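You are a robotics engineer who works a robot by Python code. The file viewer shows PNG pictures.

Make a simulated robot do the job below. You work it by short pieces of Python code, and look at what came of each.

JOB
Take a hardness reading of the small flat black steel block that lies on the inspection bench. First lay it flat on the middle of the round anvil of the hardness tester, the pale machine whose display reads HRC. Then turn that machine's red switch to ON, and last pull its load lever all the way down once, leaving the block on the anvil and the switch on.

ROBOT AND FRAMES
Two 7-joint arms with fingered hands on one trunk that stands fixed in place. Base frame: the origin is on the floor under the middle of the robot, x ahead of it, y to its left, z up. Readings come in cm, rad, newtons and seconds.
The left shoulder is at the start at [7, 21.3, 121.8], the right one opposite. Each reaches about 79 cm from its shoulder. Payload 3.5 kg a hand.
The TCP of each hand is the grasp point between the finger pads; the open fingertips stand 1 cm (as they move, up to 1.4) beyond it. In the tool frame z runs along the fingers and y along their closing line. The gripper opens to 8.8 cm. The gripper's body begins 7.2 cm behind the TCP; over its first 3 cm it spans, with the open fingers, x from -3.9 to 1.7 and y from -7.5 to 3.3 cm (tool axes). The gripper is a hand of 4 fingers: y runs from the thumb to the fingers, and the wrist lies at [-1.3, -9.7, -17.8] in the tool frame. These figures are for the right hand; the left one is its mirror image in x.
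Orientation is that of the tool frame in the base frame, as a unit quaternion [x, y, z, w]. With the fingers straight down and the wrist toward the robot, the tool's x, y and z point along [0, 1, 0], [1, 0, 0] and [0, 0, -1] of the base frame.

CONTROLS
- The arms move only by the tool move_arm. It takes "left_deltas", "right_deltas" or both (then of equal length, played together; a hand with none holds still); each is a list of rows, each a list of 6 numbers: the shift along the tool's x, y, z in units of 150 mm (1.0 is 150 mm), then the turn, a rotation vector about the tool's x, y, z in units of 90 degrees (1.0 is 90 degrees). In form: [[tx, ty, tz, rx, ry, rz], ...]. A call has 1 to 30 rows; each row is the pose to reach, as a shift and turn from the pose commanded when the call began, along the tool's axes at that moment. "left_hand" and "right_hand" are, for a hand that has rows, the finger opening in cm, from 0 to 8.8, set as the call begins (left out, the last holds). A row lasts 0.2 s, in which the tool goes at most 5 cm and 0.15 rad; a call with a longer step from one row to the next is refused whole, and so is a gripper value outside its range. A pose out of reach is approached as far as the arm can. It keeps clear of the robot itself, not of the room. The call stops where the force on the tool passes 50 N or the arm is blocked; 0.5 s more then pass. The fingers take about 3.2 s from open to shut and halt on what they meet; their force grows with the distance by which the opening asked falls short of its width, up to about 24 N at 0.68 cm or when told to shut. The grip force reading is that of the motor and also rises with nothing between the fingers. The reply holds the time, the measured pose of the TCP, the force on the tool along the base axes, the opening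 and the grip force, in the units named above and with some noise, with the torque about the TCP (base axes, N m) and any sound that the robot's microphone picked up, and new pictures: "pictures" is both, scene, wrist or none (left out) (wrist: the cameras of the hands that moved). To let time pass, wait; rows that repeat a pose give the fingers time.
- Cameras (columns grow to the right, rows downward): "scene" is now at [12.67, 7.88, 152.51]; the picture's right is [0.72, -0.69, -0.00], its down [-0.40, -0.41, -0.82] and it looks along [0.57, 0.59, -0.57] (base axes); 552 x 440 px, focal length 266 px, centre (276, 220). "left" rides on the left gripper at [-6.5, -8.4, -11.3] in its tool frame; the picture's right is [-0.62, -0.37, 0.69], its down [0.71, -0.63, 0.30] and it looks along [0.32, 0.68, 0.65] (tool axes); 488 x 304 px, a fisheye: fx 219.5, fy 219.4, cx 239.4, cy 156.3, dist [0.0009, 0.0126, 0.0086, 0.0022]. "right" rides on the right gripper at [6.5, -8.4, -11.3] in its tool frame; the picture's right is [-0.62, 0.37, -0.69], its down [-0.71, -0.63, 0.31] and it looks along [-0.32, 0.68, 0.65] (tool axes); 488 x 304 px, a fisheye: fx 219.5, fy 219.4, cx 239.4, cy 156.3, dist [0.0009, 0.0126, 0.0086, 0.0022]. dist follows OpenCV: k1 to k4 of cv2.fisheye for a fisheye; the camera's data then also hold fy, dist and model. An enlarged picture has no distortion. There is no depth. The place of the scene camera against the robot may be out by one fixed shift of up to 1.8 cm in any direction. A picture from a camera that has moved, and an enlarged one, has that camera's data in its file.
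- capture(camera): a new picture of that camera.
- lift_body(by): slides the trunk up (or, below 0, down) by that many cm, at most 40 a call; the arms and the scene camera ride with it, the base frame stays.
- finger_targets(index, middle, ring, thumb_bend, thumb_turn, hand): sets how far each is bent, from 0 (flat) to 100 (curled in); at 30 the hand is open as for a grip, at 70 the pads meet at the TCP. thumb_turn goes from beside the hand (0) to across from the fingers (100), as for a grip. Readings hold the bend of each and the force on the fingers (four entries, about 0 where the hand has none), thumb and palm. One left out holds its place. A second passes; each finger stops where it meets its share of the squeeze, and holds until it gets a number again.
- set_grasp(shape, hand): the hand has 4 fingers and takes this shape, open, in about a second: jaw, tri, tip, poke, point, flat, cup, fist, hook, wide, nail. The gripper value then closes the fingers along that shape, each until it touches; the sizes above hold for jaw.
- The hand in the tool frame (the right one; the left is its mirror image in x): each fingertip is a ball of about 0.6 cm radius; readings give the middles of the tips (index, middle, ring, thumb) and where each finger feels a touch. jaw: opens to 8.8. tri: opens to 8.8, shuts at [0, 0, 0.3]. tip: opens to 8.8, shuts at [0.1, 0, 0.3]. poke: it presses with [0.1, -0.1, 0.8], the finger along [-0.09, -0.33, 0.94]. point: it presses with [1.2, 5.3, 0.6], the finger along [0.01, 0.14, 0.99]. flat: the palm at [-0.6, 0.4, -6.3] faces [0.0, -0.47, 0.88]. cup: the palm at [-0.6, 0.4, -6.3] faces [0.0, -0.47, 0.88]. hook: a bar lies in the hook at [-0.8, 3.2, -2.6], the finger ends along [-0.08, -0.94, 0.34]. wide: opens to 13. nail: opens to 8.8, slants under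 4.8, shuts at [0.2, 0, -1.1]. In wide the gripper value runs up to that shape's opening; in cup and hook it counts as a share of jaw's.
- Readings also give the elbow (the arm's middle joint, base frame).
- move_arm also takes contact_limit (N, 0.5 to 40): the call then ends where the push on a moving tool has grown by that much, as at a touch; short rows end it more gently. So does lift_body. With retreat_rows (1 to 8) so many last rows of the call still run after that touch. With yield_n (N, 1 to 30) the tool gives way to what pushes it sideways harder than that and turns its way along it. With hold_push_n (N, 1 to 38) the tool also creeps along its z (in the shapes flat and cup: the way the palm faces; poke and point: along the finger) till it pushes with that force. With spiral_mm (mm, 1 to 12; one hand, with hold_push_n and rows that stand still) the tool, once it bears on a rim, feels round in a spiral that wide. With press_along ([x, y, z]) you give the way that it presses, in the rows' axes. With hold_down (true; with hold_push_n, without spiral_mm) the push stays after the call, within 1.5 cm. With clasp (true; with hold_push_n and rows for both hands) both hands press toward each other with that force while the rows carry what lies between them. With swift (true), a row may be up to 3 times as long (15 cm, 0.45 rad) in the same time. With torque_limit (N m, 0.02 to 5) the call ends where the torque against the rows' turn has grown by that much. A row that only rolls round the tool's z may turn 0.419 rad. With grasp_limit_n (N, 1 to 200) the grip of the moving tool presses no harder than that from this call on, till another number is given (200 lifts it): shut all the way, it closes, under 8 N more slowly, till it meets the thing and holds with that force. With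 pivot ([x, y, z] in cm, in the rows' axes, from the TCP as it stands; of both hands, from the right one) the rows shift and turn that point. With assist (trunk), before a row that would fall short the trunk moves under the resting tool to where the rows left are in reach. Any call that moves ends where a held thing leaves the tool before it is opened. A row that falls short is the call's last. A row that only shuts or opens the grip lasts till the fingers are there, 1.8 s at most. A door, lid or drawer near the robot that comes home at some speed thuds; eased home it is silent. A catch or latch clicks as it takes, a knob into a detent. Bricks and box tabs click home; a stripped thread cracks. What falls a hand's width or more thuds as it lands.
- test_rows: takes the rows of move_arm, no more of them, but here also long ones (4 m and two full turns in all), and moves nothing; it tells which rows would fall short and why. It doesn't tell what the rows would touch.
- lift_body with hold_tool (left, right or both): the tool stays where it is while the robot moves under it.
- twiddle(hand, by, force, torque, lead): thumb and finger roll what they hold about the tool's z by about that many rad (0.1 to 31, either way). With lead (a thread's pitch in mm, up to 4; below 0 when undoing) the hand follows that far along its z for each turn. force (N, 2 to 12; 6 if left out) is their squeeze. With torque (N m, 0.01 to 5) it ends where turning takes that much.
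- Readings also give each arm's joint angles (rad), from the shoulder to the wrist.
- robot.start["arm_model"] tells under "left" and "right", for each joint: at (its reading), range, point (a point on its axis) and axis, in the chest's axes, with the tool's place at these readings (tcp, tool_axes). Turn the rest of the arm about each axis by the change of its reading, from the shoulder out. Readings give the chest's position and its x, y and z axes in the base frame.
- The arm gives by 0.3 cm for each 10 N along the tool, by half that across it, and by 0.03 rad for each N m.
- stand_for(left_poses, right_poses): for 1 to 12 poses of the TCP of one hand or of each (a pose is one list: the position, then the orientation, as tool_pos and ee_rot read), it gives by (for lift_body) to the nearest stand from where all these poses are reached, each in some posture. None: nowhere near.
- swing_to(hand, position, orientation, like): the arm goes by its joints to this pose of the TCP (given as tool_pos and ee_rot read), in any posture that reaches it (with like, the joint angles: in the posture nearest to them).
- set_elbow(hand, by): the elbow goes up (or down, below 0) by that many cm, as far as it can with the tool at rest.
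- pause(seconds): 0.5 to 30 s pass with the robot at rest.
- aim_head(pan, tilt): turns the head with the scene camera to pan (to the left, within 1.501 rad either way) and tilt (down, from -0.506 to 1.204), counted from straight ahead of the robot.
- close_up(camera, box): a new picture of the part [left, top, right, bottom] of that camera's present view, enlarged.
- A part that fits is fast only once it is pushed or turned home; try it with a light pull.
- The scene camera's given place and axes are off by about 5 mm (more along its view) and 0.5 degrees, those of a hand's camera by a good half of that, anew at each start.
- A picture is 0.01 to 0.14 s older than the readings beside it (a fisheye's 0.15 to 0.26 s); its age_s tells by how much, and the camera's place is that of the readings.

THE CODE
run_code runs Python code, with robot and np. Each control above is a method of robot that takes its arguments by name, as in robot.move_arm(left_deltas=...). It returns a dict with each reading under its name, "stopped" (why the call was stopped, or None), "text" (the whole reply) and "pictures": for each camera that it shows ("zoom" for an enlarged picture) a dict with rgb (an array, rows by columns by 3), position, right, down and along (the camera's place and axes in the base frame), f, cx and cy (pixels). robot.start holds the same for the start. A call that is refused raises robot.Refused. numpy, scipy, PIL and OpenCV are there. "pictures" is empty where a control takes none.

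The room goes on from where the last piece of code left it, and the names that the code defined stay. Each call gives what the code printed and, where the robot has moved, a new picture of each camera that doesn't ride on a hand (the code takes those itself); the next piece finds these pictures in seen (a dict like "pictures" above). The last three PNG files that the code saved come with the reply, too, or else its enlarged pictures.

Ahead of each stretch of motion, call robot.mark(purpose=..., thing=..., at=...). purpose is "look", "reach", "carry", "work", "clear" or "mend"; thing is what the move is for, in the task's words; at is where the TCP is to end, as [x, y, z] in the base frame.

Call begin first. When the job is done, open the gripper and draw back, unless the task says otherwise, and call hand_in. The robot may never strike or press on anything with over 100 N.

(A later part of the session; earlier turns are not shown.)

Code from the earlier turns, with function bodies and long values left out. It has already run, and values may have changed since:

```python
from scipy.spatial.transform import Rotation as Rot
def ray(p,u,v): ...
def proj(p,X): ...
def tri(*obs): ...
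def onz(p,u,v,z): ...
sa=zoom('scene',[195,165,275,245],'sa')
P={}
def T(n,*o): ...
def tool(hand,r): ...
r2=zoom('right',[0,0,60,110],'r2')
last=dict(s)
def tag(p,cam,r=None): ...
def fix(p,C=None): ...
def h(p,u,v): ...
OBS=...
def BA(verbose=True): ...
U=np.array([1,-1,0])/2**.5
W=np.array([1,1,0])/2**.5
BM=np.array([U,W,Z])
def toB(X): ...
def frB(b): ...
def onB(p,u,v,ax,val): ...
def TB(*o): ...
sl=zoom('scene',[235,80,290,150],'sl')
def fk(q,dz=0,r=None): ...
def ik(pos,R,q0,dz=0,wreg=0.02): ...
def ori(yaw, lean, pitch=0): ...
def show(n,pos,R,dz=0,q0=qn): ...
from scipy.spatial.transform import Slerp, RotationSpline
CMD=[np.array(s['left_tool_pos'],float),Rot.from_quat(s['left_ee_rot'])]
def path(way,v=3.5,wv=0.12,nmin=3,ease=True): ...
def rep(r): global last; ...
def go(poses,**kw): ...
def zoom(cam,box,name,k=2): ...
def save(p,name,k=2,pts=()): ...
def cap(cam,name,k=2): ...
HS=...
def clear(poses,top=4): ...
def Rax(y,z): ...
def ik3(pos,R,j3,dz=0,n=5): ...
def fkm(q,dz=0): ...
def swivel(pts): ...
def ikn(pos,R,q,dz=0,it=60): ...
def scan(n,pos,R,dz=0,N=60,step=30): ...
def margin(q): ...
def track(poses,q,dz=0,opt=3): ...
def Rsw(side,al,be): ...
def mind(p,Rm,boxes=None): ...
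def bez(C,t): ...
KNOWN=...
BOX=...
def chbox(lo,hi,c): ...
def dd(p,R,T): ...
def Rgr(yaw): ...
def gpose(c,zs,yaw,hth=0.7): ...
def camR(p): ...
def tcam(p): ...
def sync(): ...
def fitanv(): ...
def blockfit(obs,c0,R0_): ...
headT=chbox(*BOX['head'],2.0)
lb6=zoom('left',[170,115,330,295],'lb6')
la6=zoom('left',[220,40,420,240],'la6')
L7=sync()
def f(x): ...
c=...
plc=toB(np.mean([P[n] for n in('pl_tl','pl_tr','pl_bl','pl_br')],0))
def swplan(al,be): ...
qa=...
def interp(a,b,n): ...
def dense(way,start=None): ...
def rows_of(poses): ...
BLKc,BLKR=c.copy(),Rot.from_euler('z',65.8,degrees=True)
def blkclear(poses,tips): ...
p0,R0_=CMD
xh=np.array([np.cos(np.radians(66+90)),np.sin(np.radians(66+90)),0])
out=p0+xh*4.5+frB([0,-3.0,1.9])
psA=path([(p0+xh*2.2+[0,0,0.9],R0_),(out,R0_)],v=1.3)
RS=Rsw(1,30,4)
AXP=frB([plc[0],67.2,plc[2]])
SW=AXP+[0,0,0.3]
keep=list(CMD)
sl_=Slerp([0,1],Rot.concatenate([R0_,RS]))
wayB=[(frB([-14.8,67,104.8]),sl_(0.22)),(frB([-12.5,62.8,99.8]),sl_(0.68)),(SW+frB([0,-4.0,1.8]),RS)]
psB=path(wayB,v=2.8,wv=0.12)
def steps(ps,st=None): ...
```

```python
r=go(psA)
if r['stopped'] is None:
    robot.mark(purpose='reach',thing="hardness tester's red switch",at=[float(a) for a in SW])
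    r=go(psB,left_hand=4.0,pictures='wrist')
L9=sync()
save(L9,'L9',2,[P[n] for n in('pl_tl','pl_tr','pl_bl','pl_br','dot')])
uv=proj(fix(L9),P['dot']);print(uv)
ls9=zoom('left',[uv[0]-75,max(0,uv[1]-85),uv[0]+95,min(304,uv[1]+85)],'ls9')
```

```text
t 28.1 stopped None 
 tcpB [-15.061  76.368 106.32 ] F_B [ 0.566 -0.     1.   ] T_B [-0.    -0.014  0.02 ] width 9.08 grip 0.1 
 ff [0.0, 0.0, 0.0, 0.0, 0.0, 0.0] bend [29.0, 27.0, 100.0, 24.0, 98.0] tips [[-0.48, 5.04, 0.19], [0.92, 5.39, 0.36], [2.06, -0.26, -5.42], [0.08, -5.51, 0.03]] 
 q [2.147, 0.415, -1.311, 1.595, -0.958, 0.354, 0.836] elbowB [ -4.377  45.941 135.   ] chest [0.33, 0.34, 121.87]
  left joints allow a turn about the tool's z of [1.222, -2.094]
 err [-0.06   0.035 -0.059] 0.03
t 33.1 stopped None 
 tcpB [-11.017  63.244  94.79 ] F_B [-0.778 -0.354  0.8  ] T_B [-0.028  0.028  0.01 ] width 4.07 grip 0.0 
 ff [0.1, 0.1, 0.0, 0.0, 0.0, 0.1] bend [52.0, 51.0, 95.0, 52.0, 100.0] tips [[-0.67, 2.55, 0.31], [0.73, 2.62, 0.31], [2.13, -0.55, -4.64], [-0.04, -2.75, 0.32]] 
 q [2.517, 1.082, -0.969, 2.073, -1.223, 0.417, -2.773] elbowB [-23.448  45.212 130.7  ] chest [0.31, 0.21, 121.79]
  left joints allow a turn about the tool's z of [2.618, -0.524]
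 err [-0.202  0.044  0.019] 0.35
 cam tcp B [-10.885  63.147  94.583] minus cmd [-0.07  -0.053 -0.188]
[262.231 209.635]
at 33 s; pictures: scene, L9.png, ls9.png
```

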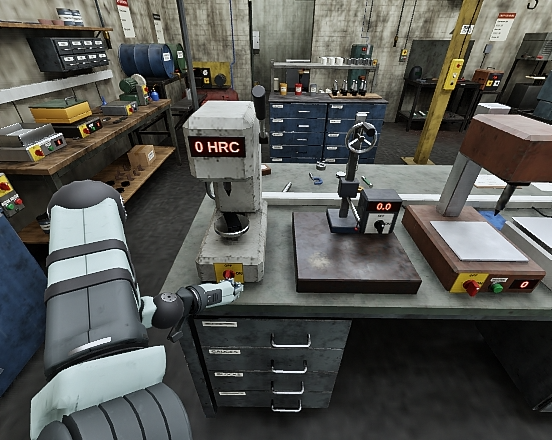

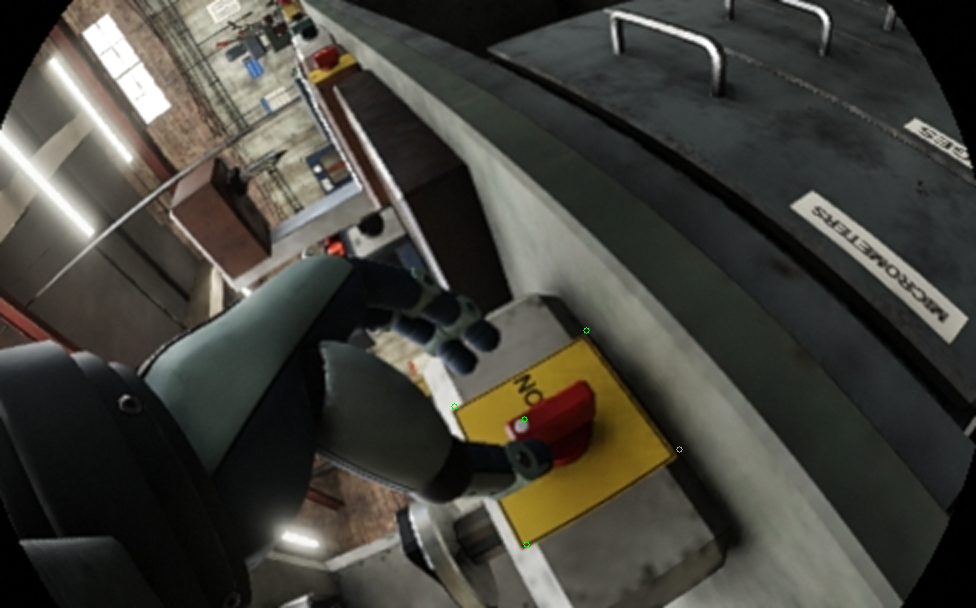

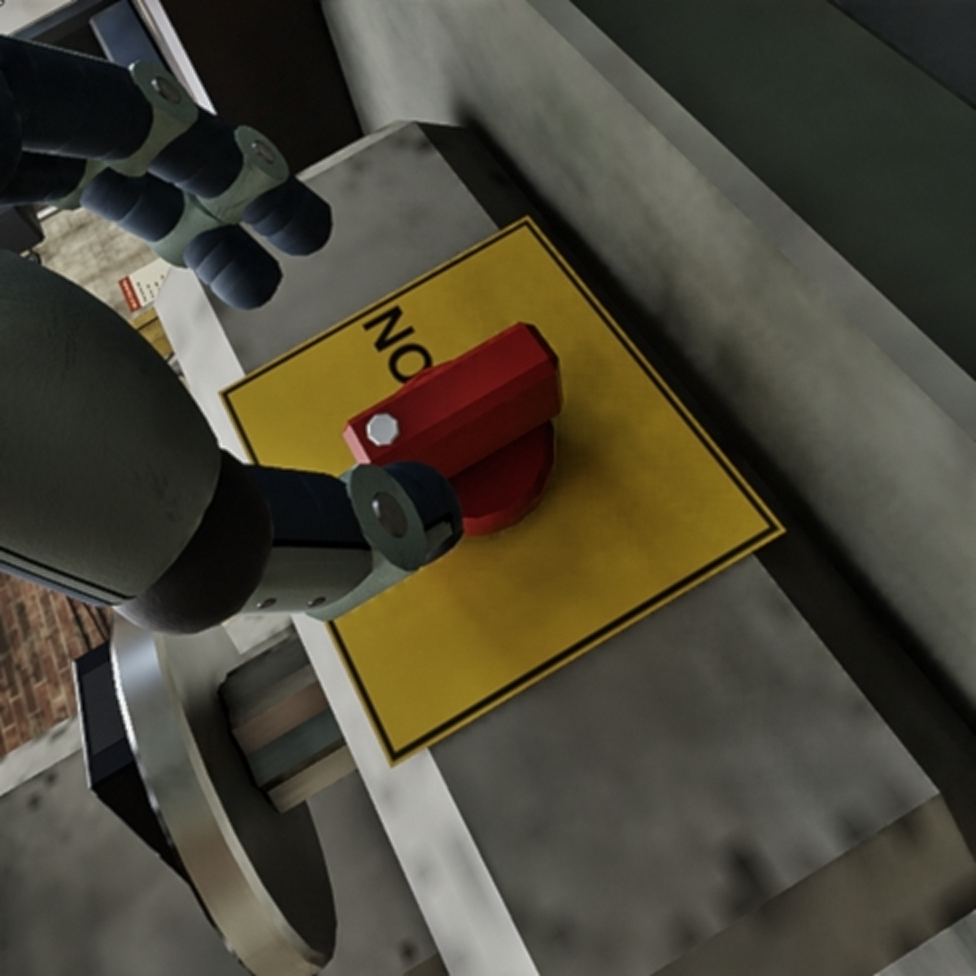

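```python
OBS['pl_tl'].append(h(ls9,392,768));OBS['pl_tr'].append(h(ls9,218,393));OBS['pl_br'].append(h(ls9,528,214));OBS['pl_bl'].append(h(ls9,787,531));OBS['dot'].append(h(ls9,382,429))
OBS['ind']=[h(L7,395,214),h(la6,241,212),(sa,242,174)]
OBS['sp_fl'].append(h(la6,665,306))
OBS['base_t'].append(h(lb6,377,813));OBS['base_s'].append(h(lb6,331,833));OBS['base_f'].append(h(lb6,394,922))
BA(False)
for p,u,v,K in KNOWN: print(proj(fix(p),K)-[u,v])
for n in ['b_farleft','pl_tl','pl_tr','pl_br','pl_bl','dot','ind','base_t','base_s','base_f']: print(n,toB(P[n]),[np.round(proj(fix(p),P[n])-[u,v],1).tolist() for p,u,v in OBS[n]])
plc=toB(np.mean([P[n] for n in('pl_tl','pl_tr','pl_bl','pl_br')],0));print('plate centre',plc)
print('by ls9',np.mean([onB(*OBS[n][-1],1,plc[1]) for n in('pl_tl','pl_tr','pl_bl','pl_br')],0),onB(*OBS['dot'][-1],1,toB(P['dot'])[1]))
sa2=zoom('scene',[200,195,265,250],'sa2')
sa3=zoom('scene',[135,250,265,350],'sa3')
```

```text
scene [-0.225 -0.697 -1.569] [-0.063 -0.703  0.166]
left [-0.53  -0.13  -0.402] [ 0.042  0.187 -0.627]
right [-0.048 -0.081  0.054] [-0.068 -0.292 -0.51 ]
cost 45.24402973604559
[1.828 6.295]
[1.359 3.01 ]
[2.675 7.204]
[-8.616 -4.298]
[2.298 2.092]
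[ 4.686 -1.859]
[-5.996 -4.063]
b_farleft [-31.104  80.828  89.29 ] [[-0.8, -0.2], [-0.6, 0.1], [1.8, -0.3], [-3.5, 0.4]]
pl_tl [-15.128  69.826  97.112] [[-0.5, -0.1], [-1.3, 1.5], [-0.0, -0.2]]
pl_tr [-6.613 69.901 97.116] [[-0.3, -0.3], [0.5, -1.1], [-0.4, -1.2], [0.4, -0.4]]
pl_br [-6.614 69.903 88.621] [[-0.4, -1.1], [1.2, 0.6], [2.3, 1.2], [0.0, 0.9]]
pl_bl [-15.137  69.831  88.62 ] [[0.1, -0.9], [0.3, 0.8], [-0.2, -0.5]]
dot [-10.848  66.623  94.277] [[0.8, -0.2], [-0.2, 0.8], [-0.0, -0.1]]
ind [-10.977  80.753 113.032] [[-0.4, -0.7], [0.5, 1.0], [-0.7, -2.5]]
base_t [-19.398  71.38   97.857] [[3.8, 1.0], [-0.9, -0.2], [0.2, -0.2], [-0.6, 1.0]]
base_s [-20.899  71.369  96.351] [[-0.4, -0.1], [-1.4, 0.1], [0.1, -0.2], [0.2, 0.9]]
base_f [-19.398  69.869  96.381] [[-1.4, -0.4], [-1.7, 0.6], [-0.1, -0.0], [0.9, 0.3]]
plate centre [-10.873  69.865  92.867]
by ls9 [-10.877  69.865  92.869] [-10.853  66.623  94.28 ]
at 33 s; pictures: sa2.png, sa3.png
```

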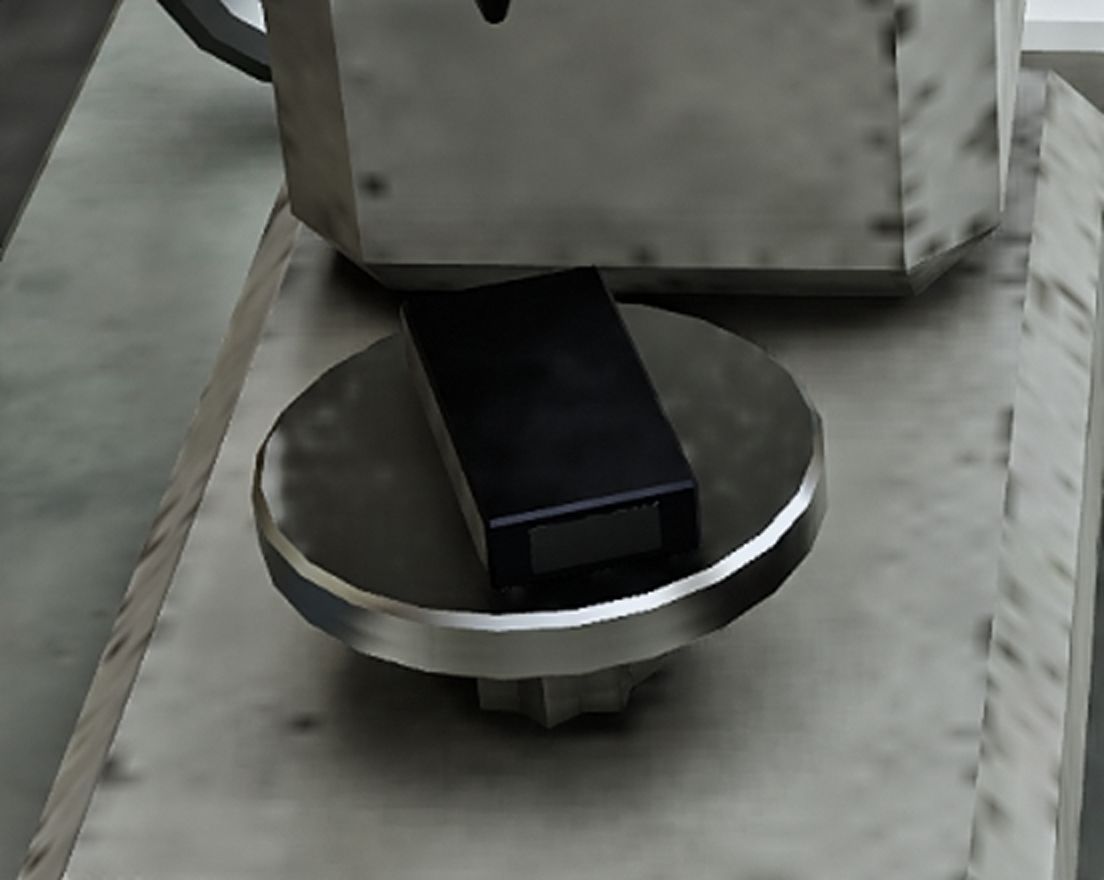

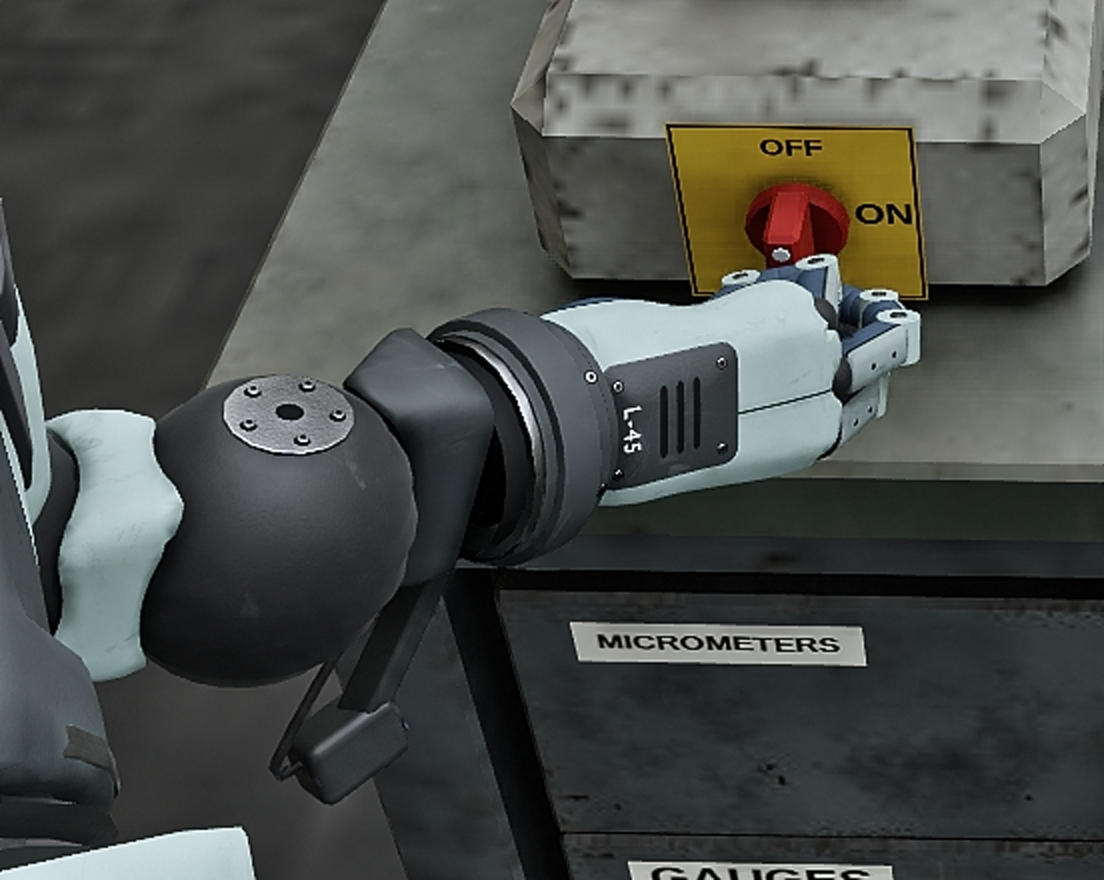

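```python
AXP=frB([plc[0],67.4,plc[2]]);SW=AXP+frB([0.05,0,0.3])
ps=path([(SW+frB([0,-1.5,0.4]),RS),(SW,RS)],v=1.0)
t=robot.test_rows(left_deltas=rows_of(ps+[(AXP+Rot.from_rotvec(W*a).apply(SW-AXP),Rot.from_rotvec(W*a)*RS) for a in np.linspace(0,1.85,14)]))
print(t['text'])
if t['text'].startswith('every row'):
    r=go(ps,left_hand=3.0,contact_limit=5)
    if r['stopped'] is None:
        r=go([(SW,RS)],left_hand=0.0,grasp_limit_n=18)
L10=sync()
ls10=zoom('left',[180,130,330,280],'ls10')
ss10=zoom('scene',[195,250,265,310],'ss10')
```

```text
every row is in reach
left fingertips at the last pose, as now bent (base frame): [[39.2, 56.4, 90.6], [40.5, 56.1, 90.3], [40.9, 50.3, 92.0], [40.7, 54.8, 95.5]]
t 35.4 stopped None 
 tcpB [-10.911  67.479  93.28 ] F_B [ 0.354 -0.354  0.3  ] T_B [ 0.007 -0.021  0.   ] width 3.19 grip 0.0 
 ff [0.0, 0.0, 0.0, 0.1, 0.0, 0.1] bend [57.0, 57.0, 95.0, 53.0, 100.0] tips [[-0.71, 2.15, 0.29], [0.7, 2.02, 0.29], [2.13, -0.55, -4.64], [-0.02, -2.16, 0.18]] 
 q [2.475, 1.121, -0.831, 1.885, -1.068, 0.377, -2.615] elbowB [-23.851  45.177 129.26 ] chest [0.32, 0.23, 121.79]
  left joints allow a turn about the tool's z of [2.793, -2.094]
 err [-0.087  0.079  0.113] 0.32
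t 37.5 stopped None 
 tcpB [-10.988  67.458  93.24 ] F_B [ 1.697 -0.424  0.2  ] T_B [-0.021 -0.007 -0.01 ] width 0.81 grip 18.4 
 ff [7.9, 8.5, 0.0, 0.0, 15.3, 0.0] bend [69.0, 68.0, 98.0, 64.0, 100.0] tips [[-0.57, 0.84, 0.29], [0.85, 0.78, 0.29], [2.15, -0.53, -4.92], [0.07, -1.14, 0.19]] 
 q [2.473, 1.121, -0.827, 1.885, -1.065, 0.375, -2.613] elbowB [-23.851  45.177 129.26 ] chest [0.35, 0.23, 121.79]
  left_mean force [0.26, -0.42, -0.05]
  left_touch [[-0.65, 0.52, 0.31], [0.79, 0.49, 0.3], None, [0.07, -0.64, 0.19]]
  right_mean force [0.14, -0.02, 0.13]
  left joints allow a turn about the tool's z of [2.793, -2.094]
 err [-0.165  0.058  0.073] 0.32
 cam tcp B [-10.726  67.405  93.151] minus cmd [ 0.098  0.005 -0.016]
at 37 s; pictures: scene, ls10.png, ss10.png
```

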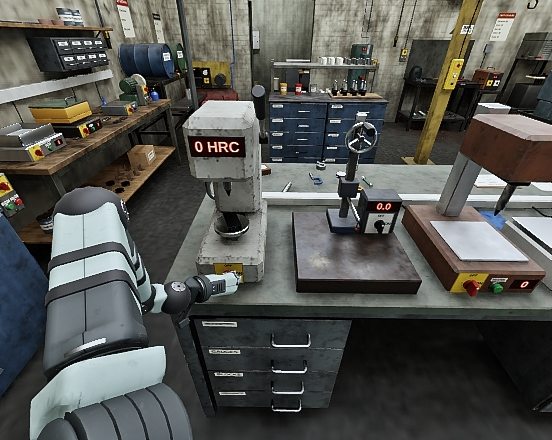

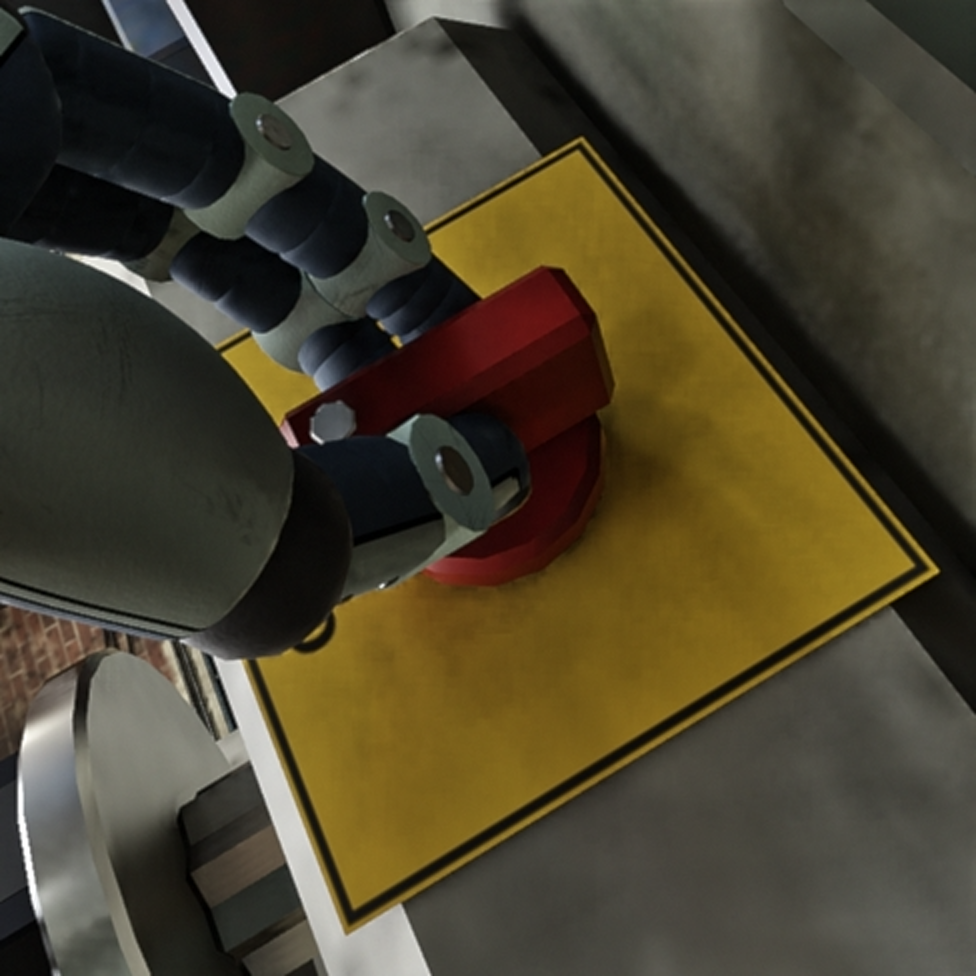

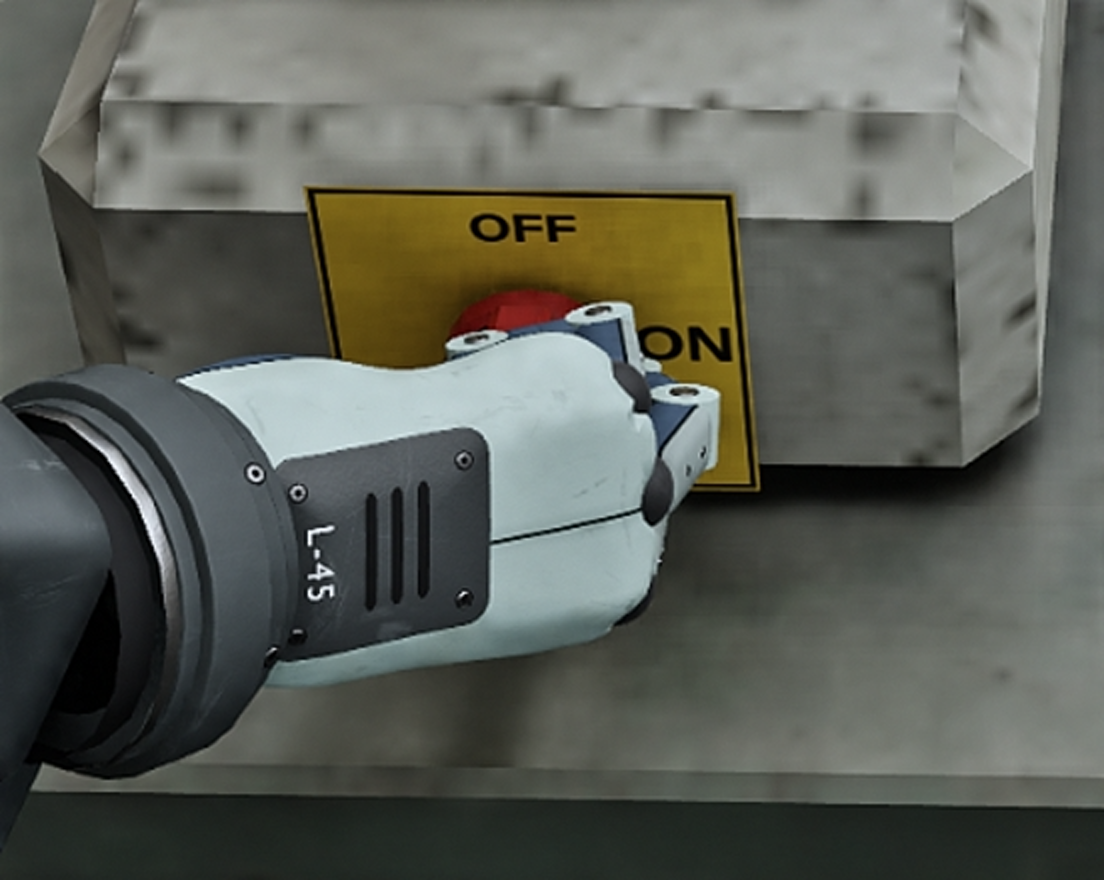

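```python
p0,R0_=CMD
AXP=frB([-10.83,67.4,92.87])
n=16;x=(np.arange(n)+0.5)/n;sp=np.minimum(1,np.minimum(x,1-x)/0.2);an=np.cumsum(sp)/sp.sum()*np.radians(92)
ps=[(AXP+Rot.from_rotvec(W*a).apply(p0-AXP),Rot.from_rotvec(W*a)*R0_) for a in an];steps(ps)
robot.mark(purpose='work',thing="hardness tester's red switch",at=[float(a) for a in ps[-1][0]])
r=go(ps,torque_limit=0.7,pictures='wrist')
L11=sync()
ls11=zoom('left',[180,130,330,280],'ls11')
ss11=zoom('scene',[195,250,265,310],'ss11')
```

```text
max step 0.03753301793982075 0.12532315409442238
t 40.9 stopped None 
 tcpB [-10.826  67.536  92.74 ] F_B [-2.828  2.687 -0.1  ] T_B [-0.028 -0.042  0.03 ] width 0.73 grip 18.0 
 ff [11.3, 8.7, 0.0, 0.0, 15.8, 0.0] bend [68.0, 69.0, 100.0, 64.0, 100.0] tips [[-0.75, 0.81, 0.31], [1.05, 0.69, 0.34], [2.09, -0.37, -5.53], [0.07, -1.14, 0.19]] 
 q [1.861, 0.19, -0.194, 1.845, 0.82, 0.391, -1.88] elbowB [  5.756  44.576 127.31 ] chest [0.4, 0.24, 121.8]
  left_touch [[-0.81, 0.54, 0.31], [1.09, 0.38, 0.28], None, [0.0, -0.83, 0.2]]
  left joints allow a turn about the tool's z of [3.142, -1.745]
  heard click
 err [-0.273  0.131 -0.016] 0.21
 cam tcp B [-10.683  67.389  92.78 ] minus cmd [-0.13  -0.016  0.024]
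at 41 s; pictures: scene, ls11.png, ss11.png
```

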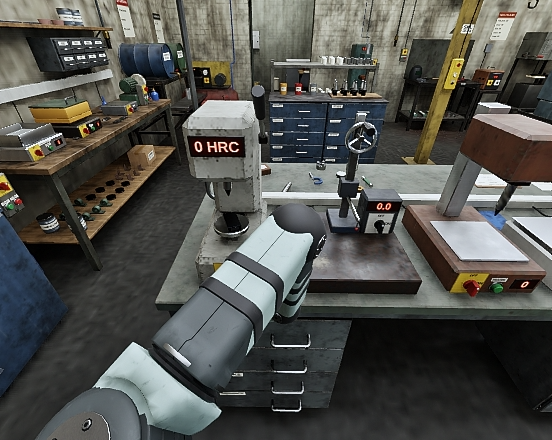

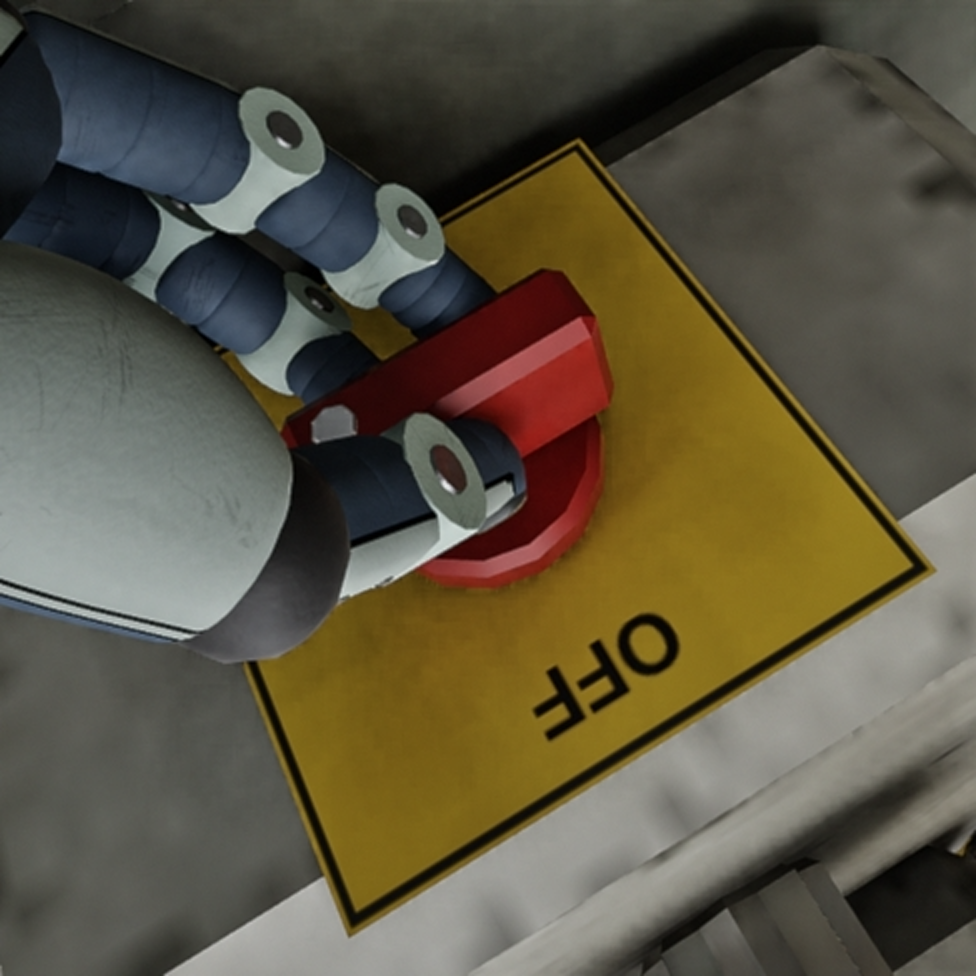

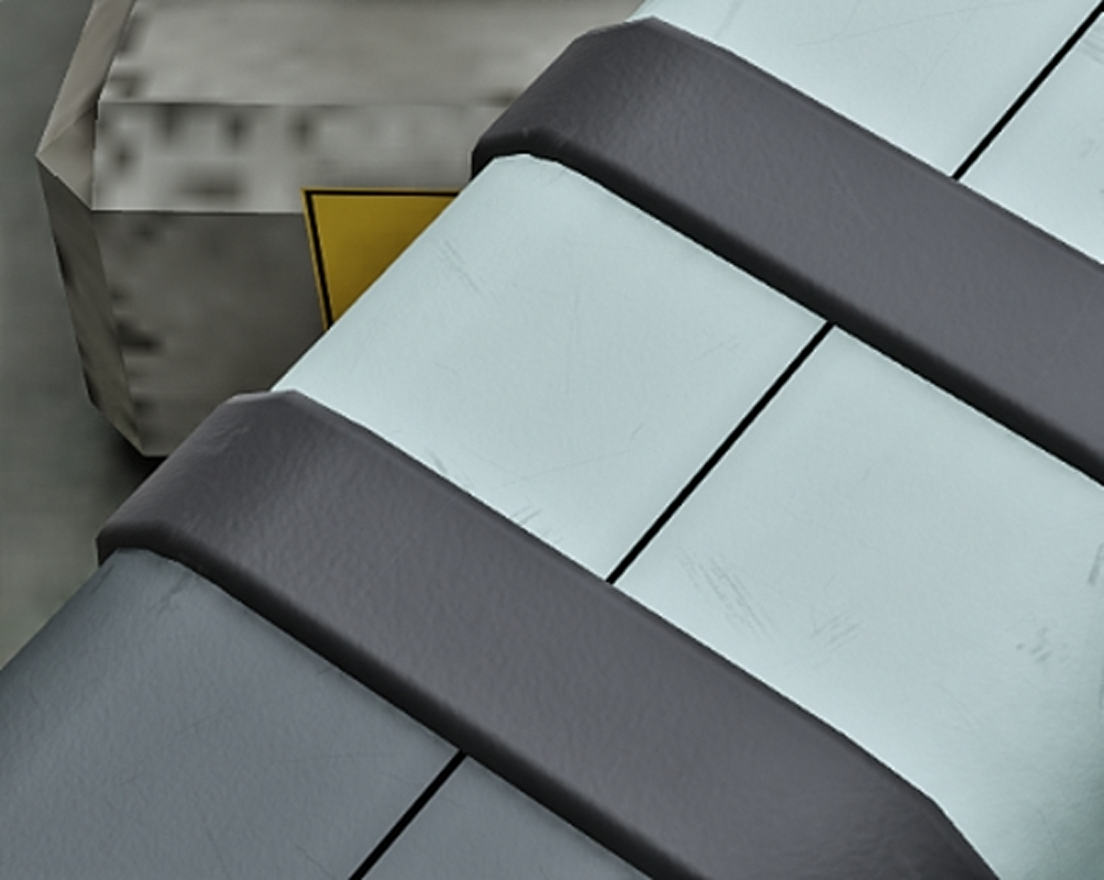

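```python
print('hub',TB(h(sl,620,733),(r2,38,25)))
for uu in (-1.4,-1.2,-1.0,-0.8): print(uu,'lever top',onB(sl,496/2,145/2,0,uu),'hub',onB(sl,563/2,735/2,0,uu),'grip low',onB(sl,531/2,450/2,0,uu))
HUB=np.array([-1.0,87,128]);E0=42
HS['cam']=([-6.9,-9.2,-12.1],2.0)
HS2=dict(HS);HS2.update(thumb=([0,-2.2,0.2],.65),thIP=([0,-2.9,-2.3],.95),index=([-.6,2.2,.3],.65),mid=([.8,2.2,.3],.65),iPIP=([-.7,3.3,-3.6],.95))
HC=np.array([c for c,_ in HS2.values()]);HR=np.array([r for _,r in HS2.values()])
def er(e): e=np.radians(e);return np.array([0,-np.cos(e),np.sin(e)])
def et(e): e=np.radians(e);return np.array([0,np.sin(e),np.cos(e)])
def Rlev(e,phi,lam):
    y=np.cos(np.radians(phi))*et(e)+np.sin(np.radians(phi))*np.array([1,0,0]);z0=-er(e);x0=np.cross(y,z0)
    return Rax(y,z0*np.cos(np.radians(lam))+x0*np.sin(np.radians(lam)))
def hd(p,R):
    X=(p+HC@R.as_matrix().T)@BM.T
    return min((headT.query(X)[0]-HR).min(),mind(p,R.as_matrix(),['base','anvil','ind','plate','bench']).min())
qnow=np.array(last['left_joint angles'])
res=[]
for phi in range(-180,180,30):
    for lam in(-60,-30,0,30,60):
        arc=[(frB(HUB+18.5*er(e)),Rlev(e,phi,lam)) for e in np.arange(E0,E0-91,-10)]
        back=(CMD[0]+frB([2,-8,5]),CMD[1]);pre_=(arc[0][0]+arc[0][1].apply([0,0,-6]),arc[0][1])
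        mid=interp(back,pre_,2)[0];mid=(mid[0]+frB([0,-4,0]),mid[1])
        qs=track(interp(tuple(CMD),back,3)+interp(back,mid,8)+interp(mid,pre_,8),qnow,0,1)
        if qs is None: continue
        q=qs[-1];ms=[]
        for a in arc:
            t=track([a],q,0,2)
            if t is None:break
            q=t[-1];ms.append(round(margin(q),2))
        if len(ms)>=6: print(phi,lam,'rot',round(np.degrees((arc[0][1]*CMD[1].inv()).magnitude())),'way',round(min(map(margin,qs)),2),'m',[float(m) for m in ms],'clr',[round(float(hd(*a)),1) for a in arc])
```

```text
hub (array([  0.18 ,  86.887, 128.008]), [0.01, 0.01])
-1.4 lever top [ -1.4    76.96  141.237] hub [ -1.4    91.795 126.41 ] grip low [ -1.4    83.596 134.68 ]
-1.2 lever top [ -1.2    74.496 141.616] hub [ -1.2    88.751 127.368] grip low [ -1.2    80.873 135.315]
-1.0 lever top [ -1.     72.032 141.995] hub [ -1.     85.708 128.326] grip low [ -1.     78.15  135.951]
-0.8 lever top [ -0.8    69.568 142.374] hub [ -0.8    82.664 129.284] grip low [ -0.8    75.426 136.586]
-150 -30 rot 52 way 0.0 m [0.07, 0.18, 0.01, 0.05, 0.06, 0.09, 0.14, 0.19, 0.21, 0.17] clr [4.5, 4.0, 4.3, 5.0, 5.0, 4.6, 3.9, 4.2, 4.8, 6.1]
-30 -60 rot 138 way 0.02 m [0.45, 0.42, 0.37, 0.36, 0.35, 0.32, 0.07] clr [4.9, 4.1, 3.6, 3.8, 4.4, 4.5, 2.3, -1.2, -3.5, -4.5]
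0 -60 rot 165 way 0.02 m [0.04, 0.18, 0.27, 0.35, 0.39, 0.43, 0.23, 0.04] clr [5.2, 4.7, 4.4, 4.5, 5.0, 5.1, 4.6, 3.9, -0.8, -3.4]
0 0 rot 172 way 0.0 m [0.14, 0.09, 0.1, 0.09, 0.03, 0.06, 0.06, 0.06, 0.06] clr [5.3, 4.8, 4.4, 4.4, 5.1, 5.3, 4.7, 4.3, 0.8, -4.5]
0 30 rot 161 way 0.0 m [0.15, 0.16, 0.06, 0.07, 0.01, 0.0, 0.06, 0.06, 0.28] clr [5.3, 4.8, 4.7, 4.8, 5.4, 5.3, 4.7, 4.6, 1.1, -1.7]
0 60 rot 151 way 0.13 m [0.23, 0.14, 0.05, 0.05, 0.04, 0.05, 0.07, 0.25, 0.02] clr [5.3, 4.8, 4.6, 4.7, 5.3, 5.3, 4.7, 4.6, 4.2, 1.7]
30 0 rot 145 way 0.02 m [0.19, 0.19, 0.21, 0.12, 0.07, 0.0] clr [4.7, 4.1, 4.6, 5.1, 5.1, 4.7, 4.0, 4.4, 0.6, -3.3]
30 60 rot 132 way 0.05 m [0.33, 0.05, 0.05, 0.02, 0.06, 0.06, 0.09, 0.01] clr [4.7, 4.1, 4.5, 5.1, 5.1, 4.7, 4.0, 2.4, -0.1, -1.5]
60 -30 rot 128 way 0.01 m [0.2, 0.04, 0.07, 0.09, 0.07, 0.07, 0.05, 0.06, 0.11] clr [4.4, 3.8, 4.0, 4.6, 4.8, 4.5, 3.7, 3.9, 4.4, 1.1]
90 0 rot 95 way 0.01 m [0.14, 0.18, 0.2, 0.2, 0.16, 0.08] clr [4.5, 3.9, 3.5, 4.3, 4.6, 4.5, 3.8, 3.4, 4.0, 0.7]
120 0 rot 73 way 0.01 m [0.24, 0.08, 0.17, 0.26, 0.29, 0.27] clr [5.0, 4.2, 3.6, 4.2, 4.7, 4.7, 4.2, 3.5, 4.0, 4.6]
at 41 s; pictures: none, as the robot has not moved
```

```python
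import re
HUB=np.array([-1.08,86.9,128]);E0=45
back=(CMD[0]+frB([2,-7,2]),CMD[1])
def tst(R0s,k,verbose=False,r_=17.5):
    arc=[(frB(HUB+r_*er(e)),Rot.from_rotvec(U*np.radians(E0-e)*k)*R0s) for e in np.arange(E0,E0-101,-10)]
    pre_=(arc[0][0]+frB(er(E0))*7,arc[0][1])
    mid=interp(back,pre_,2)[0];mid=(mid[0]+frB([0,-1,0]),mid[1])
    t=robot.test_rows(left_deltas=rows_of([back,mid,pre_]+arc))['text'].split('\n')[0]
    return t[:130],round(np.degrees((R0s*CMD[1].inv()).magnitude())),round(float(min(hd(*a) for a in arc)),1)
for side in(1,-1):
    for al in(0,20,40):
        for be in(0,15):
            for k in(0,0.4):
                print(side,al,be,k,tst(Rsw(side,al,be),k))
```

```text
1 0 0 0 ('every row is in reach', 97, 2.5)
1 0 0 0.4 ('left hand would fall short: row 9, 10, 11, 12, 13, 14 (row 9: joint 5, 7 at its end (1 is at the shoulder); short by 1.9 cm and 0.', 97, 0.7)
1 0 15 0 ('every row is in reach', 93, 3.0)
1 0 15 0.4 ('left hand would fall short: row 9, 10, 11, 12, 13, 14 (row 9: joint 5, 7 at its end (1 is at the shoulder); short by 2.1 cm and 0.', 93, -0.6)
1 20 0 0 ('every row is in reach', 94, 2.5)
1 20 0 0.4 ('left hand would fall short: row 12, 13, 14 (row 12: joint 5, 7 at its end (1 is at the shoulder); short by 1.7 cm and 0.035 rad; a', 94, 2.5)
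1 20 15 0 ('every row is in reach', 88, 2.9)
1 20 15 0.4 ('left hand would fall short: row 12, 13, 14 (row 12: joint 5, 7 at its end (1 is at the shoulder); short by 2.0 cm and 0.052 rad; a', 88, 3.0)
1 40 0 0 ('every row is in reach', 94, 1.5)
1 40 0 0.4 ('every row is in reach', 94, 2.5)
1 40 15 0 ('every row is in reach', 86, 2.8)
1 40 15 0.4 ('every row is in reach', 86, 2.9)
-1 0 0 0 ("left hand would fall short: row 3, 4, 5, 6, 7, 8, 9, 10, 11, 12, 13, 14 (row 3: the arm would meet the robot's body; short by 21.7", 91, 2.3)
-1 0 0 0.4 ("left hand would fall short: row 3, 4, 5, 6, 7, 8, 9, 10 (row 3: the arm would meet the robot's body; short by 21.7 cm and 0.646 ra", 91, 2.2)
-1 0 15 0 ("left hand would fall short: row 3, 4, 5, 6, 7, 8, 9, 10, 11, 12, 13, 14 (row 3: the arm would meet the robot's body; short by 20.8", 96, 1.9)
-1 0 15 0.4 ("left hand would fall short: row 3, 4, 5, 6, 7, 8, 9 (row 3: the arm would meet the robot's body; short by 20.8 cm and 0.663 rad; a", 96, 1.9)
-1 20 0 0 ("left hand would fall short: row 3, 4, 5, 6, 7, 8, 9, 10, 11, 12, 13, 14 (row 3: the arm would meet the robot's body; short by 25.6", 99, 2.1)
-1 20 0 0.4 ("left hand would fall short: row 3, 4, 5, 6, 7, 8, 9, 10, 11, 12, 13 (row 3: the arm would meet the robot's body; short by 25.6 cm ", 99, 2.3)
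-1 20 15 0 ("left hand would fall short: row 3, 4, 5, 6, 7, 8, 9, 10, 11, 12, 13, 14 (row 3: the arm would meet the robot's body; short by 25.2", 100, 1.9)
-1 20 15 0.4 ("left hand would fall short: row 3, 4, 5, 6, 7, 8, 9, 10, 11, 12 (row 3: the arm would meet the robot's body; short by 25.2 cm and ", 100, 2.0)
-1 40 0 0 ("left hand would fall short: row 2, 3, 4, 5, 6, 7, 8, 9, 10, 11, 12, 13, 14 (row 2: the arm would meet the robot's body; short by 2", 108, 2.1)
-1 40 0 0.4 ("left hand would fall short: row 2, 3, 4, 5, 6, 7, 8, 9, 10, 11, 12, 13, 14 (row 2: the arm would meet the robot's body; short by 2", 108, 2.2)
-1 40 15 0 ("left hand would fall short: row 2, 3, 4, 5, 6, 7, 8, 9, 10, 11, 12, 13, 14 (row 2: the arm would meet the robot's body; short by 2", 108, 2.0)
-1 40 15 0.4 ("left hand would fall short: row 2, 3, 4, 5, 6, 7, 8, 9, 10, 11, 12, 13, 14 (row 2: the arm would meet the robot's body; short by 2", 108, 1.9)
at 41 s; pictures: scene
```

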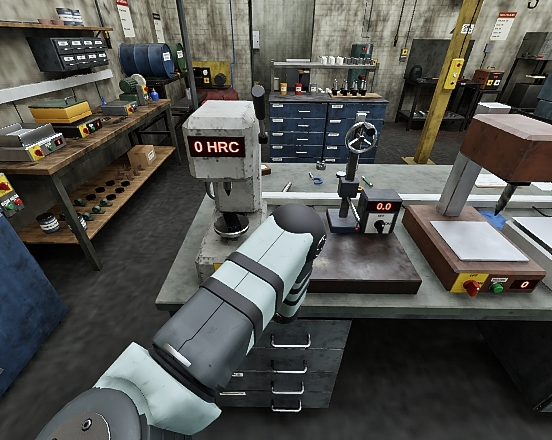

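```python
def tst2(R0s,k,r_=18.0):
    arc=[(frB(HUB+r_*er(e)),Rot.from_rotvec(U*np.radians(E0-e)*k)*R0s) for e in np.arange(E0,E0-101,-10)]
    pre_=(arc[0][0]+arc[0][1].apply([0,0,-7]),arc[0][1])
    mid=(frB([-7,60,114]),Rsw(1,25,0))
    t=robot.test_rows(left_deltas=rows_of([back,mid,pre_]+arc))['text'].split('\n')[0]
    return t[:130],round(np.degrees((R0s*CMD[1].inv()).magnitude())),round(np.degrees((R0s*mid[1].inv()).magnitude())),[round(float(hd(*a))) for a in arc]
for es,k in((20,0.4),(30,0.6)):
    for phi in(0,25):
        for lam in(-60,-35,0,35):
            print(es,k,phi,lam,tst2(Rlev(es,phi,lam),k))
```

```text
20 0.4 0 -60 ('left hand would fall short: row 3, 4, 5, 6, 7, 8, 9, 10, 11, 12, 13, 14 (row 3: joint 1, 5 at its end (1 is at the shoulder); shor', 171, 102, [4, 3, 4, 4, 5, 5, 4, 4, 3, 1, -1])
20 0.4 0 -35 ('left hand would fall short: row 3, 7, 8, 9, 10, 11, 12, 13, 14 (row 3: joint 1, 5 at its end (1 is at the shoulder); short by 16.7', 175, 94, [4, 4, 4, 4, 4, 5, 4, 4, 3, 3, -1])
20 0.4 0 0 ("left hand would fall short: row 3 (row 3: the arm would meet the robot's body; short by 7.4 cm and 0.384 rad; another posture of t", 178, 90, [4, 4, 4, 4, 5, 5, 4, 4, 3, 3, 2])
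20 0.4 0 35 ('left hand would fall short: row 3, 4, 5, 6, 7, 8, 9, 10, 11, 12, 13, 14 (row 3: joint 1, 4 at its end (1 is at the shoulder); shor', 171, 97, [4, 4, 4, 4, 5, 5, 5, 4, 3, 4, 1])
20 0.4 25 -60 ('left hand would fall short: row 3, 4, 8, 9, 14 (row 3: joint 1, 5 at its end (1 is at the shoulder); short by 16.8 cm and 0.785 ra', 166, 83, [4, 3, 4, 5, 5, 5, 4, 4, 3, 2, 2])
20 0.4 25 -35 ('left hand would fall short: row 9, 10, 14 (row 9: joint 1, 5 at its end (1 is at the shoulder); short by 3.1 cm and 0.07 rad; anot', 160, 71, [4, 4, 4, 5, 5, 5, 4, 4, 4, 4, 3])
20 0.4 25 0 ('left hand would fall short: row 11, 12, 13, 14 (row 11: joint 6 at its end (1 is at the shoulder); short by 1.9 cm and 0.052 rad; ', 154, 65, [4, 3, 4, 5, 5, 5, 4, 4, 4, 4, 0])
20 0.4 25 35 ("left hand would fall short: row 3 (row 3: the arm would meet the robot's body; short by 12.5 cm and 0.593 rad; another posture of ", 150, 75, [4, 3, 4, 4, 5, 5, 4, 4, 4, 3, 1])
30 0.6 0 -60 ('left hand would fall short: row 3, 4, 7, 8, 9, 10, 12, 13, 14 (row 3: joint 1, 5 at its end (1 is at the shoulder); short by 18.3 ', 168, 107, [4, 4, 4, 4, 5, 5, 4, 4, 3, 0, -3])
30 0.6 0 -35 ('left hand would fall short: row 7, 8, 9, 10, 11, 12, 13, 14 (row 7: joint 1, 5 at its end (1 is at the shoulder); short by 0.8 cm ', 175, 97, [5, 4, 4, 4, 4, 5, 4, 4, 3, 1, -4])
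30 0.6 0 0 ("left hand would fall short: row 3 (row 3: the arm would meet the robot's body; short by 9.4 cm and 0.489 rad; another posture of t", 175, 90, [5, 4, 4, 4, 5, 5, 4, 4, 3, 3, -1])
30 0.6 0 35 ("left hand would fall short: row 3 (row 3: the arm would meet the robot's body; short by 19.9 cm and 1.1 rad; another posture of th", 165, 94, [5, 4, 5, 4, 5, 5, 5, 4, 4, 2, -1])
30 0.6 25 -60 ('left hand would fall short: row 3, 8, 9, 14 (row 3: joint 1, 5 at its end (1 is at the shoulder); short by 13.9 cm and 0.698 rad; ', 169, 89, [4, 4, 4, 5, 4, 5, 4, 4, 3, 2, 3])
30 0.6 25 -35 ('left hand would fall short: row 9, 10, 11, 14 (row 9: joint 1, 5 at its end (1 is at the shoulder); short by 2.0 cm and 0.07 rad; ', 161, 75, [4, 4, 4, 5, 5, 5, 4, 4, 4, 4, 0])
30 0.6 25 0 ('left hand would fall short: row 11, 12, 13, 14 (row 11: joint 6 at its end (1 is at the shoulder); short by 3.1 cm and 0.105 rad; ', 152, 65, [4, 4, 4, 5, 5, 5, 4, 4, 4, 2, 0])
30 0.6 25 35 ("left hand would fall short: row 3 (row 3: the arm would meet the robot's body; short by 14.4 cm and 0.628 rad; another posture of ", 145, 71, [4, 4, 4, 5, 5, 5, 4, 4, 4, 1, -1])
at 41 s; pictures: scene
```

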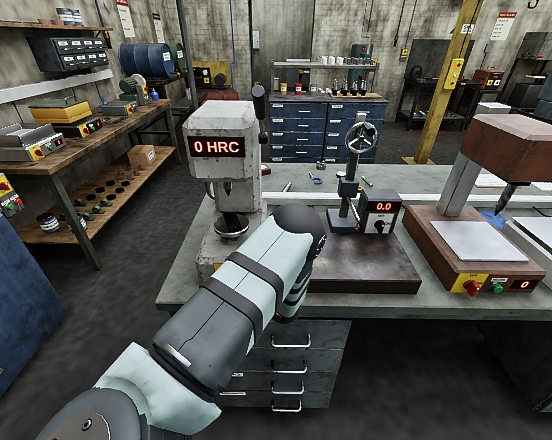

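```python
for es,k in((30,0.4),(40,0.5),(45,0.7)):
    for phi in(40,55,70):
        for lam in(-20,0):
            o=tst2(Rlev(es,phi,lam),k);print(es,k,phi,lam,o[0][26:] or o[0],o[1:])
```

```text
30 0.4 40 -20 every row is in reach (143, 56, [4, 4, 4, 5, 5, 5, 4, 4, 4, 4, 5])
30 0.4 40 0 : row 13, 14 (row 13: joint 1, 7 at its end (1 is at the shoulder); short by 1.1 cm and 0.017 rad; anoth (138, 50, [4, 4, 4, 4, 5, 5, 4, 4, 4, 4, 2])
30 0.4 55 -20 every row is in reach (128, 43, [4, 3, 3, 4, 5, 5, 4, 4, 4, 5, 5])
30 0.4 55 0 every row is in reach (125, 35, [4, 3, 3, 4, 5, 5, 4, 4, 4, 5, 2])
30 0.4 70 -20 every row is in reach (114, 32, [4, 3, 3, 4, 4, 4, 4, 3, 4, 5, 6])
30 0.4 70 0 every row is in reach (111, 21, [4, 3, 3, 4, 4, 4, 4, 3, 4, 5, 3])
40 0.5 40 -20 every row is in reach (143, 60, [4, 4, 4, 5, 5, 5, 4, 4, 4, 4, 5])
40 0.5 40 0 : row 13, 14 (row 13: joint 1, 7 at its end (1 is at the shoulder); short by 0.6 cm and 0.017 rad; anoth (137, 52, [4, 4, 4, 5, 5, 5, 4, 4, 4, 4, 2])
40 0.5 55 -20 every row is in reach (129, 49, [4, 4, 4, 4, 5, 5, 4, 4, 4, 5, 5])
40 0.5 55 0 every row is in reach (124, 38, [4, 4, 3, 4, 5, 5, 4, 4, 4, 5, 2])
40 0.5 70 -20 every row is in reach (116, 40, [4, 4, 3, 4, 5, 4, 4, 3, 4, 5, 6])
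40 0.5 70 0 every row is in reach (111, 25, [4, 4, 3, 4, 4, 4, 4, 3, 4, 5, 3])
45 0.7 40 -20 : row 14 (row 14: joint 1 at its end (1 is at the shoulder); short by 0.7 cm and 0.035 rad; another post (143, 63, [4, 4, 4, 5, 5, 5, 4, 4, 4, 5, 1])
45 0.7 40 0 every row is in reach (136, 54, [4, 4, 4, 5, 5, 5, 4, 4, 4, 2, -2])
45 0.7 55 -20 every row is in reach (130, 53, [4, 4, 4, 4, 5, 5, 4, 4, 4, 5, 2])
45 0.7 55 0 : row 12, 13, 14 (row 12: joint 5, 7 at its end (1 is at the shoulder); short by 2.1 cm and 0.105 rad; a (123, 40, [4, 4, 3, 4, 5, 5, 4, 4, 4, 3, -2])
45 0.7 70 -20 every row is in reach (117, 45, [4, 4, 3, 4, 4, 4, 4, 3, 4, 5, 4])
45 0.7 70 0 : row 12, 13, 14 (row 12: joint 5, 7 at its end (1 is at the shoulder); short by 1.9 cm and 0.087 rad; a (111, 28, [4, 4, 3, 4, 4, 4, 4, 3, 4, 4, 0])
at 41 s; pictures: scene
```

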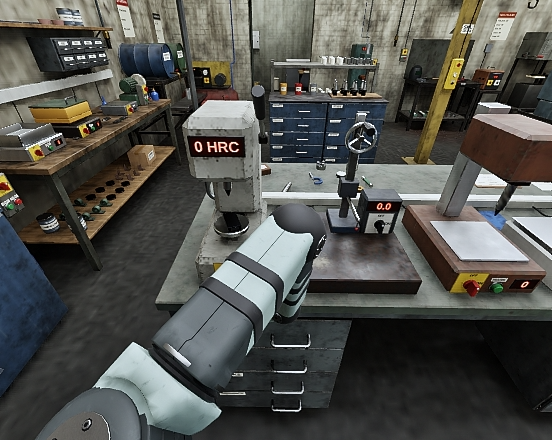

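```python
PHI,LAM,KR=50,-15,0.7
RL=Rlev(43,PHI,LAM)
p0,R0_=CMD
outp=p0+frB([1.2,-4.0,0.6])
psA=[(p0,R0_)]*2+path([(outp,R0_)],v=1.5)
keep=list(CMD);CMD[0]=outp
preL=frB([-1.3,66.3,145.5])
psB=path([(frB([-7,59.5,114]),Rsw(1,28,0)*Rot.from_euler('z',22,degrees=True)),(frB([-3,61.5,136]),Rlev(38,62,-10)),(preL,RL)],v=3.2,wv=0.12)
steps(psB);CMD[:]=keep
print(len(psB));BOX['lever']=([-2.6,69.5,127],[0.5,89,143.3]);clear(psB[:-3],6)
for p,R in psB[::2]:print(toB(p).round(1),end=' ')
arc=[(frB(HUB+18*er(e)),Rot.from_rotvec(U*np.radians(E0-e)*KR)*RL) for e in np.arange(E0,E0-101,-20)]
print(robot.test_rows(left_deltas=rows_of(psA[-1:]+psB[::2]+psB[-1:]+arc))['text'])
```

```text
max step 3.072078010180632 0.12845833732128178
28
[(('mid', 'bench'), (0.14, 0)), (('index', 'bench'), (0.26, 0)), (('iPIP', 'bench'), (2.16, 0)), (('mid', 'lever'), (2.34, 23)), (('index', 'lever'), (3.19, 24)), (('rMCP', 'bench'), (3.87, 0))]
[-9.5 63.4 93.5] [-9.4 63.1 94.6] [-9.2 62.5 96.9] [ -8.9  61.7 100.2] [ -8.5  60.9 103.7] [ -8.   60.3 107.6] [ -7.3  59.7 111.9] [ -6.5  59.3 116.8] [ -5.6  59.1 122.2] [ -4.5  59.5 127.9] [ -3.4  60.7 133.7] [ -2.4  62.9 139.3] [ -1.7  65.  143.3] [ -1.3  66.2 145.3] left hand would fall short: row 22 (row 22: joint 1, 7 at its end (1 is at the shoulder); short by 1.0 cm and 0.035 rad; another posture of the arm reaches the last pose; with assist the robot looks for a place from which the rows are in reach)
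left fingertips at the last pose, as now bent (base frame): [[54.4, 54.1, 113.3], [53.4, 54.9, 114.7], [47.9, 52.9, 113.3], [53.3, 55.8, 112.8]]
at 41 s; pictures: scene
```

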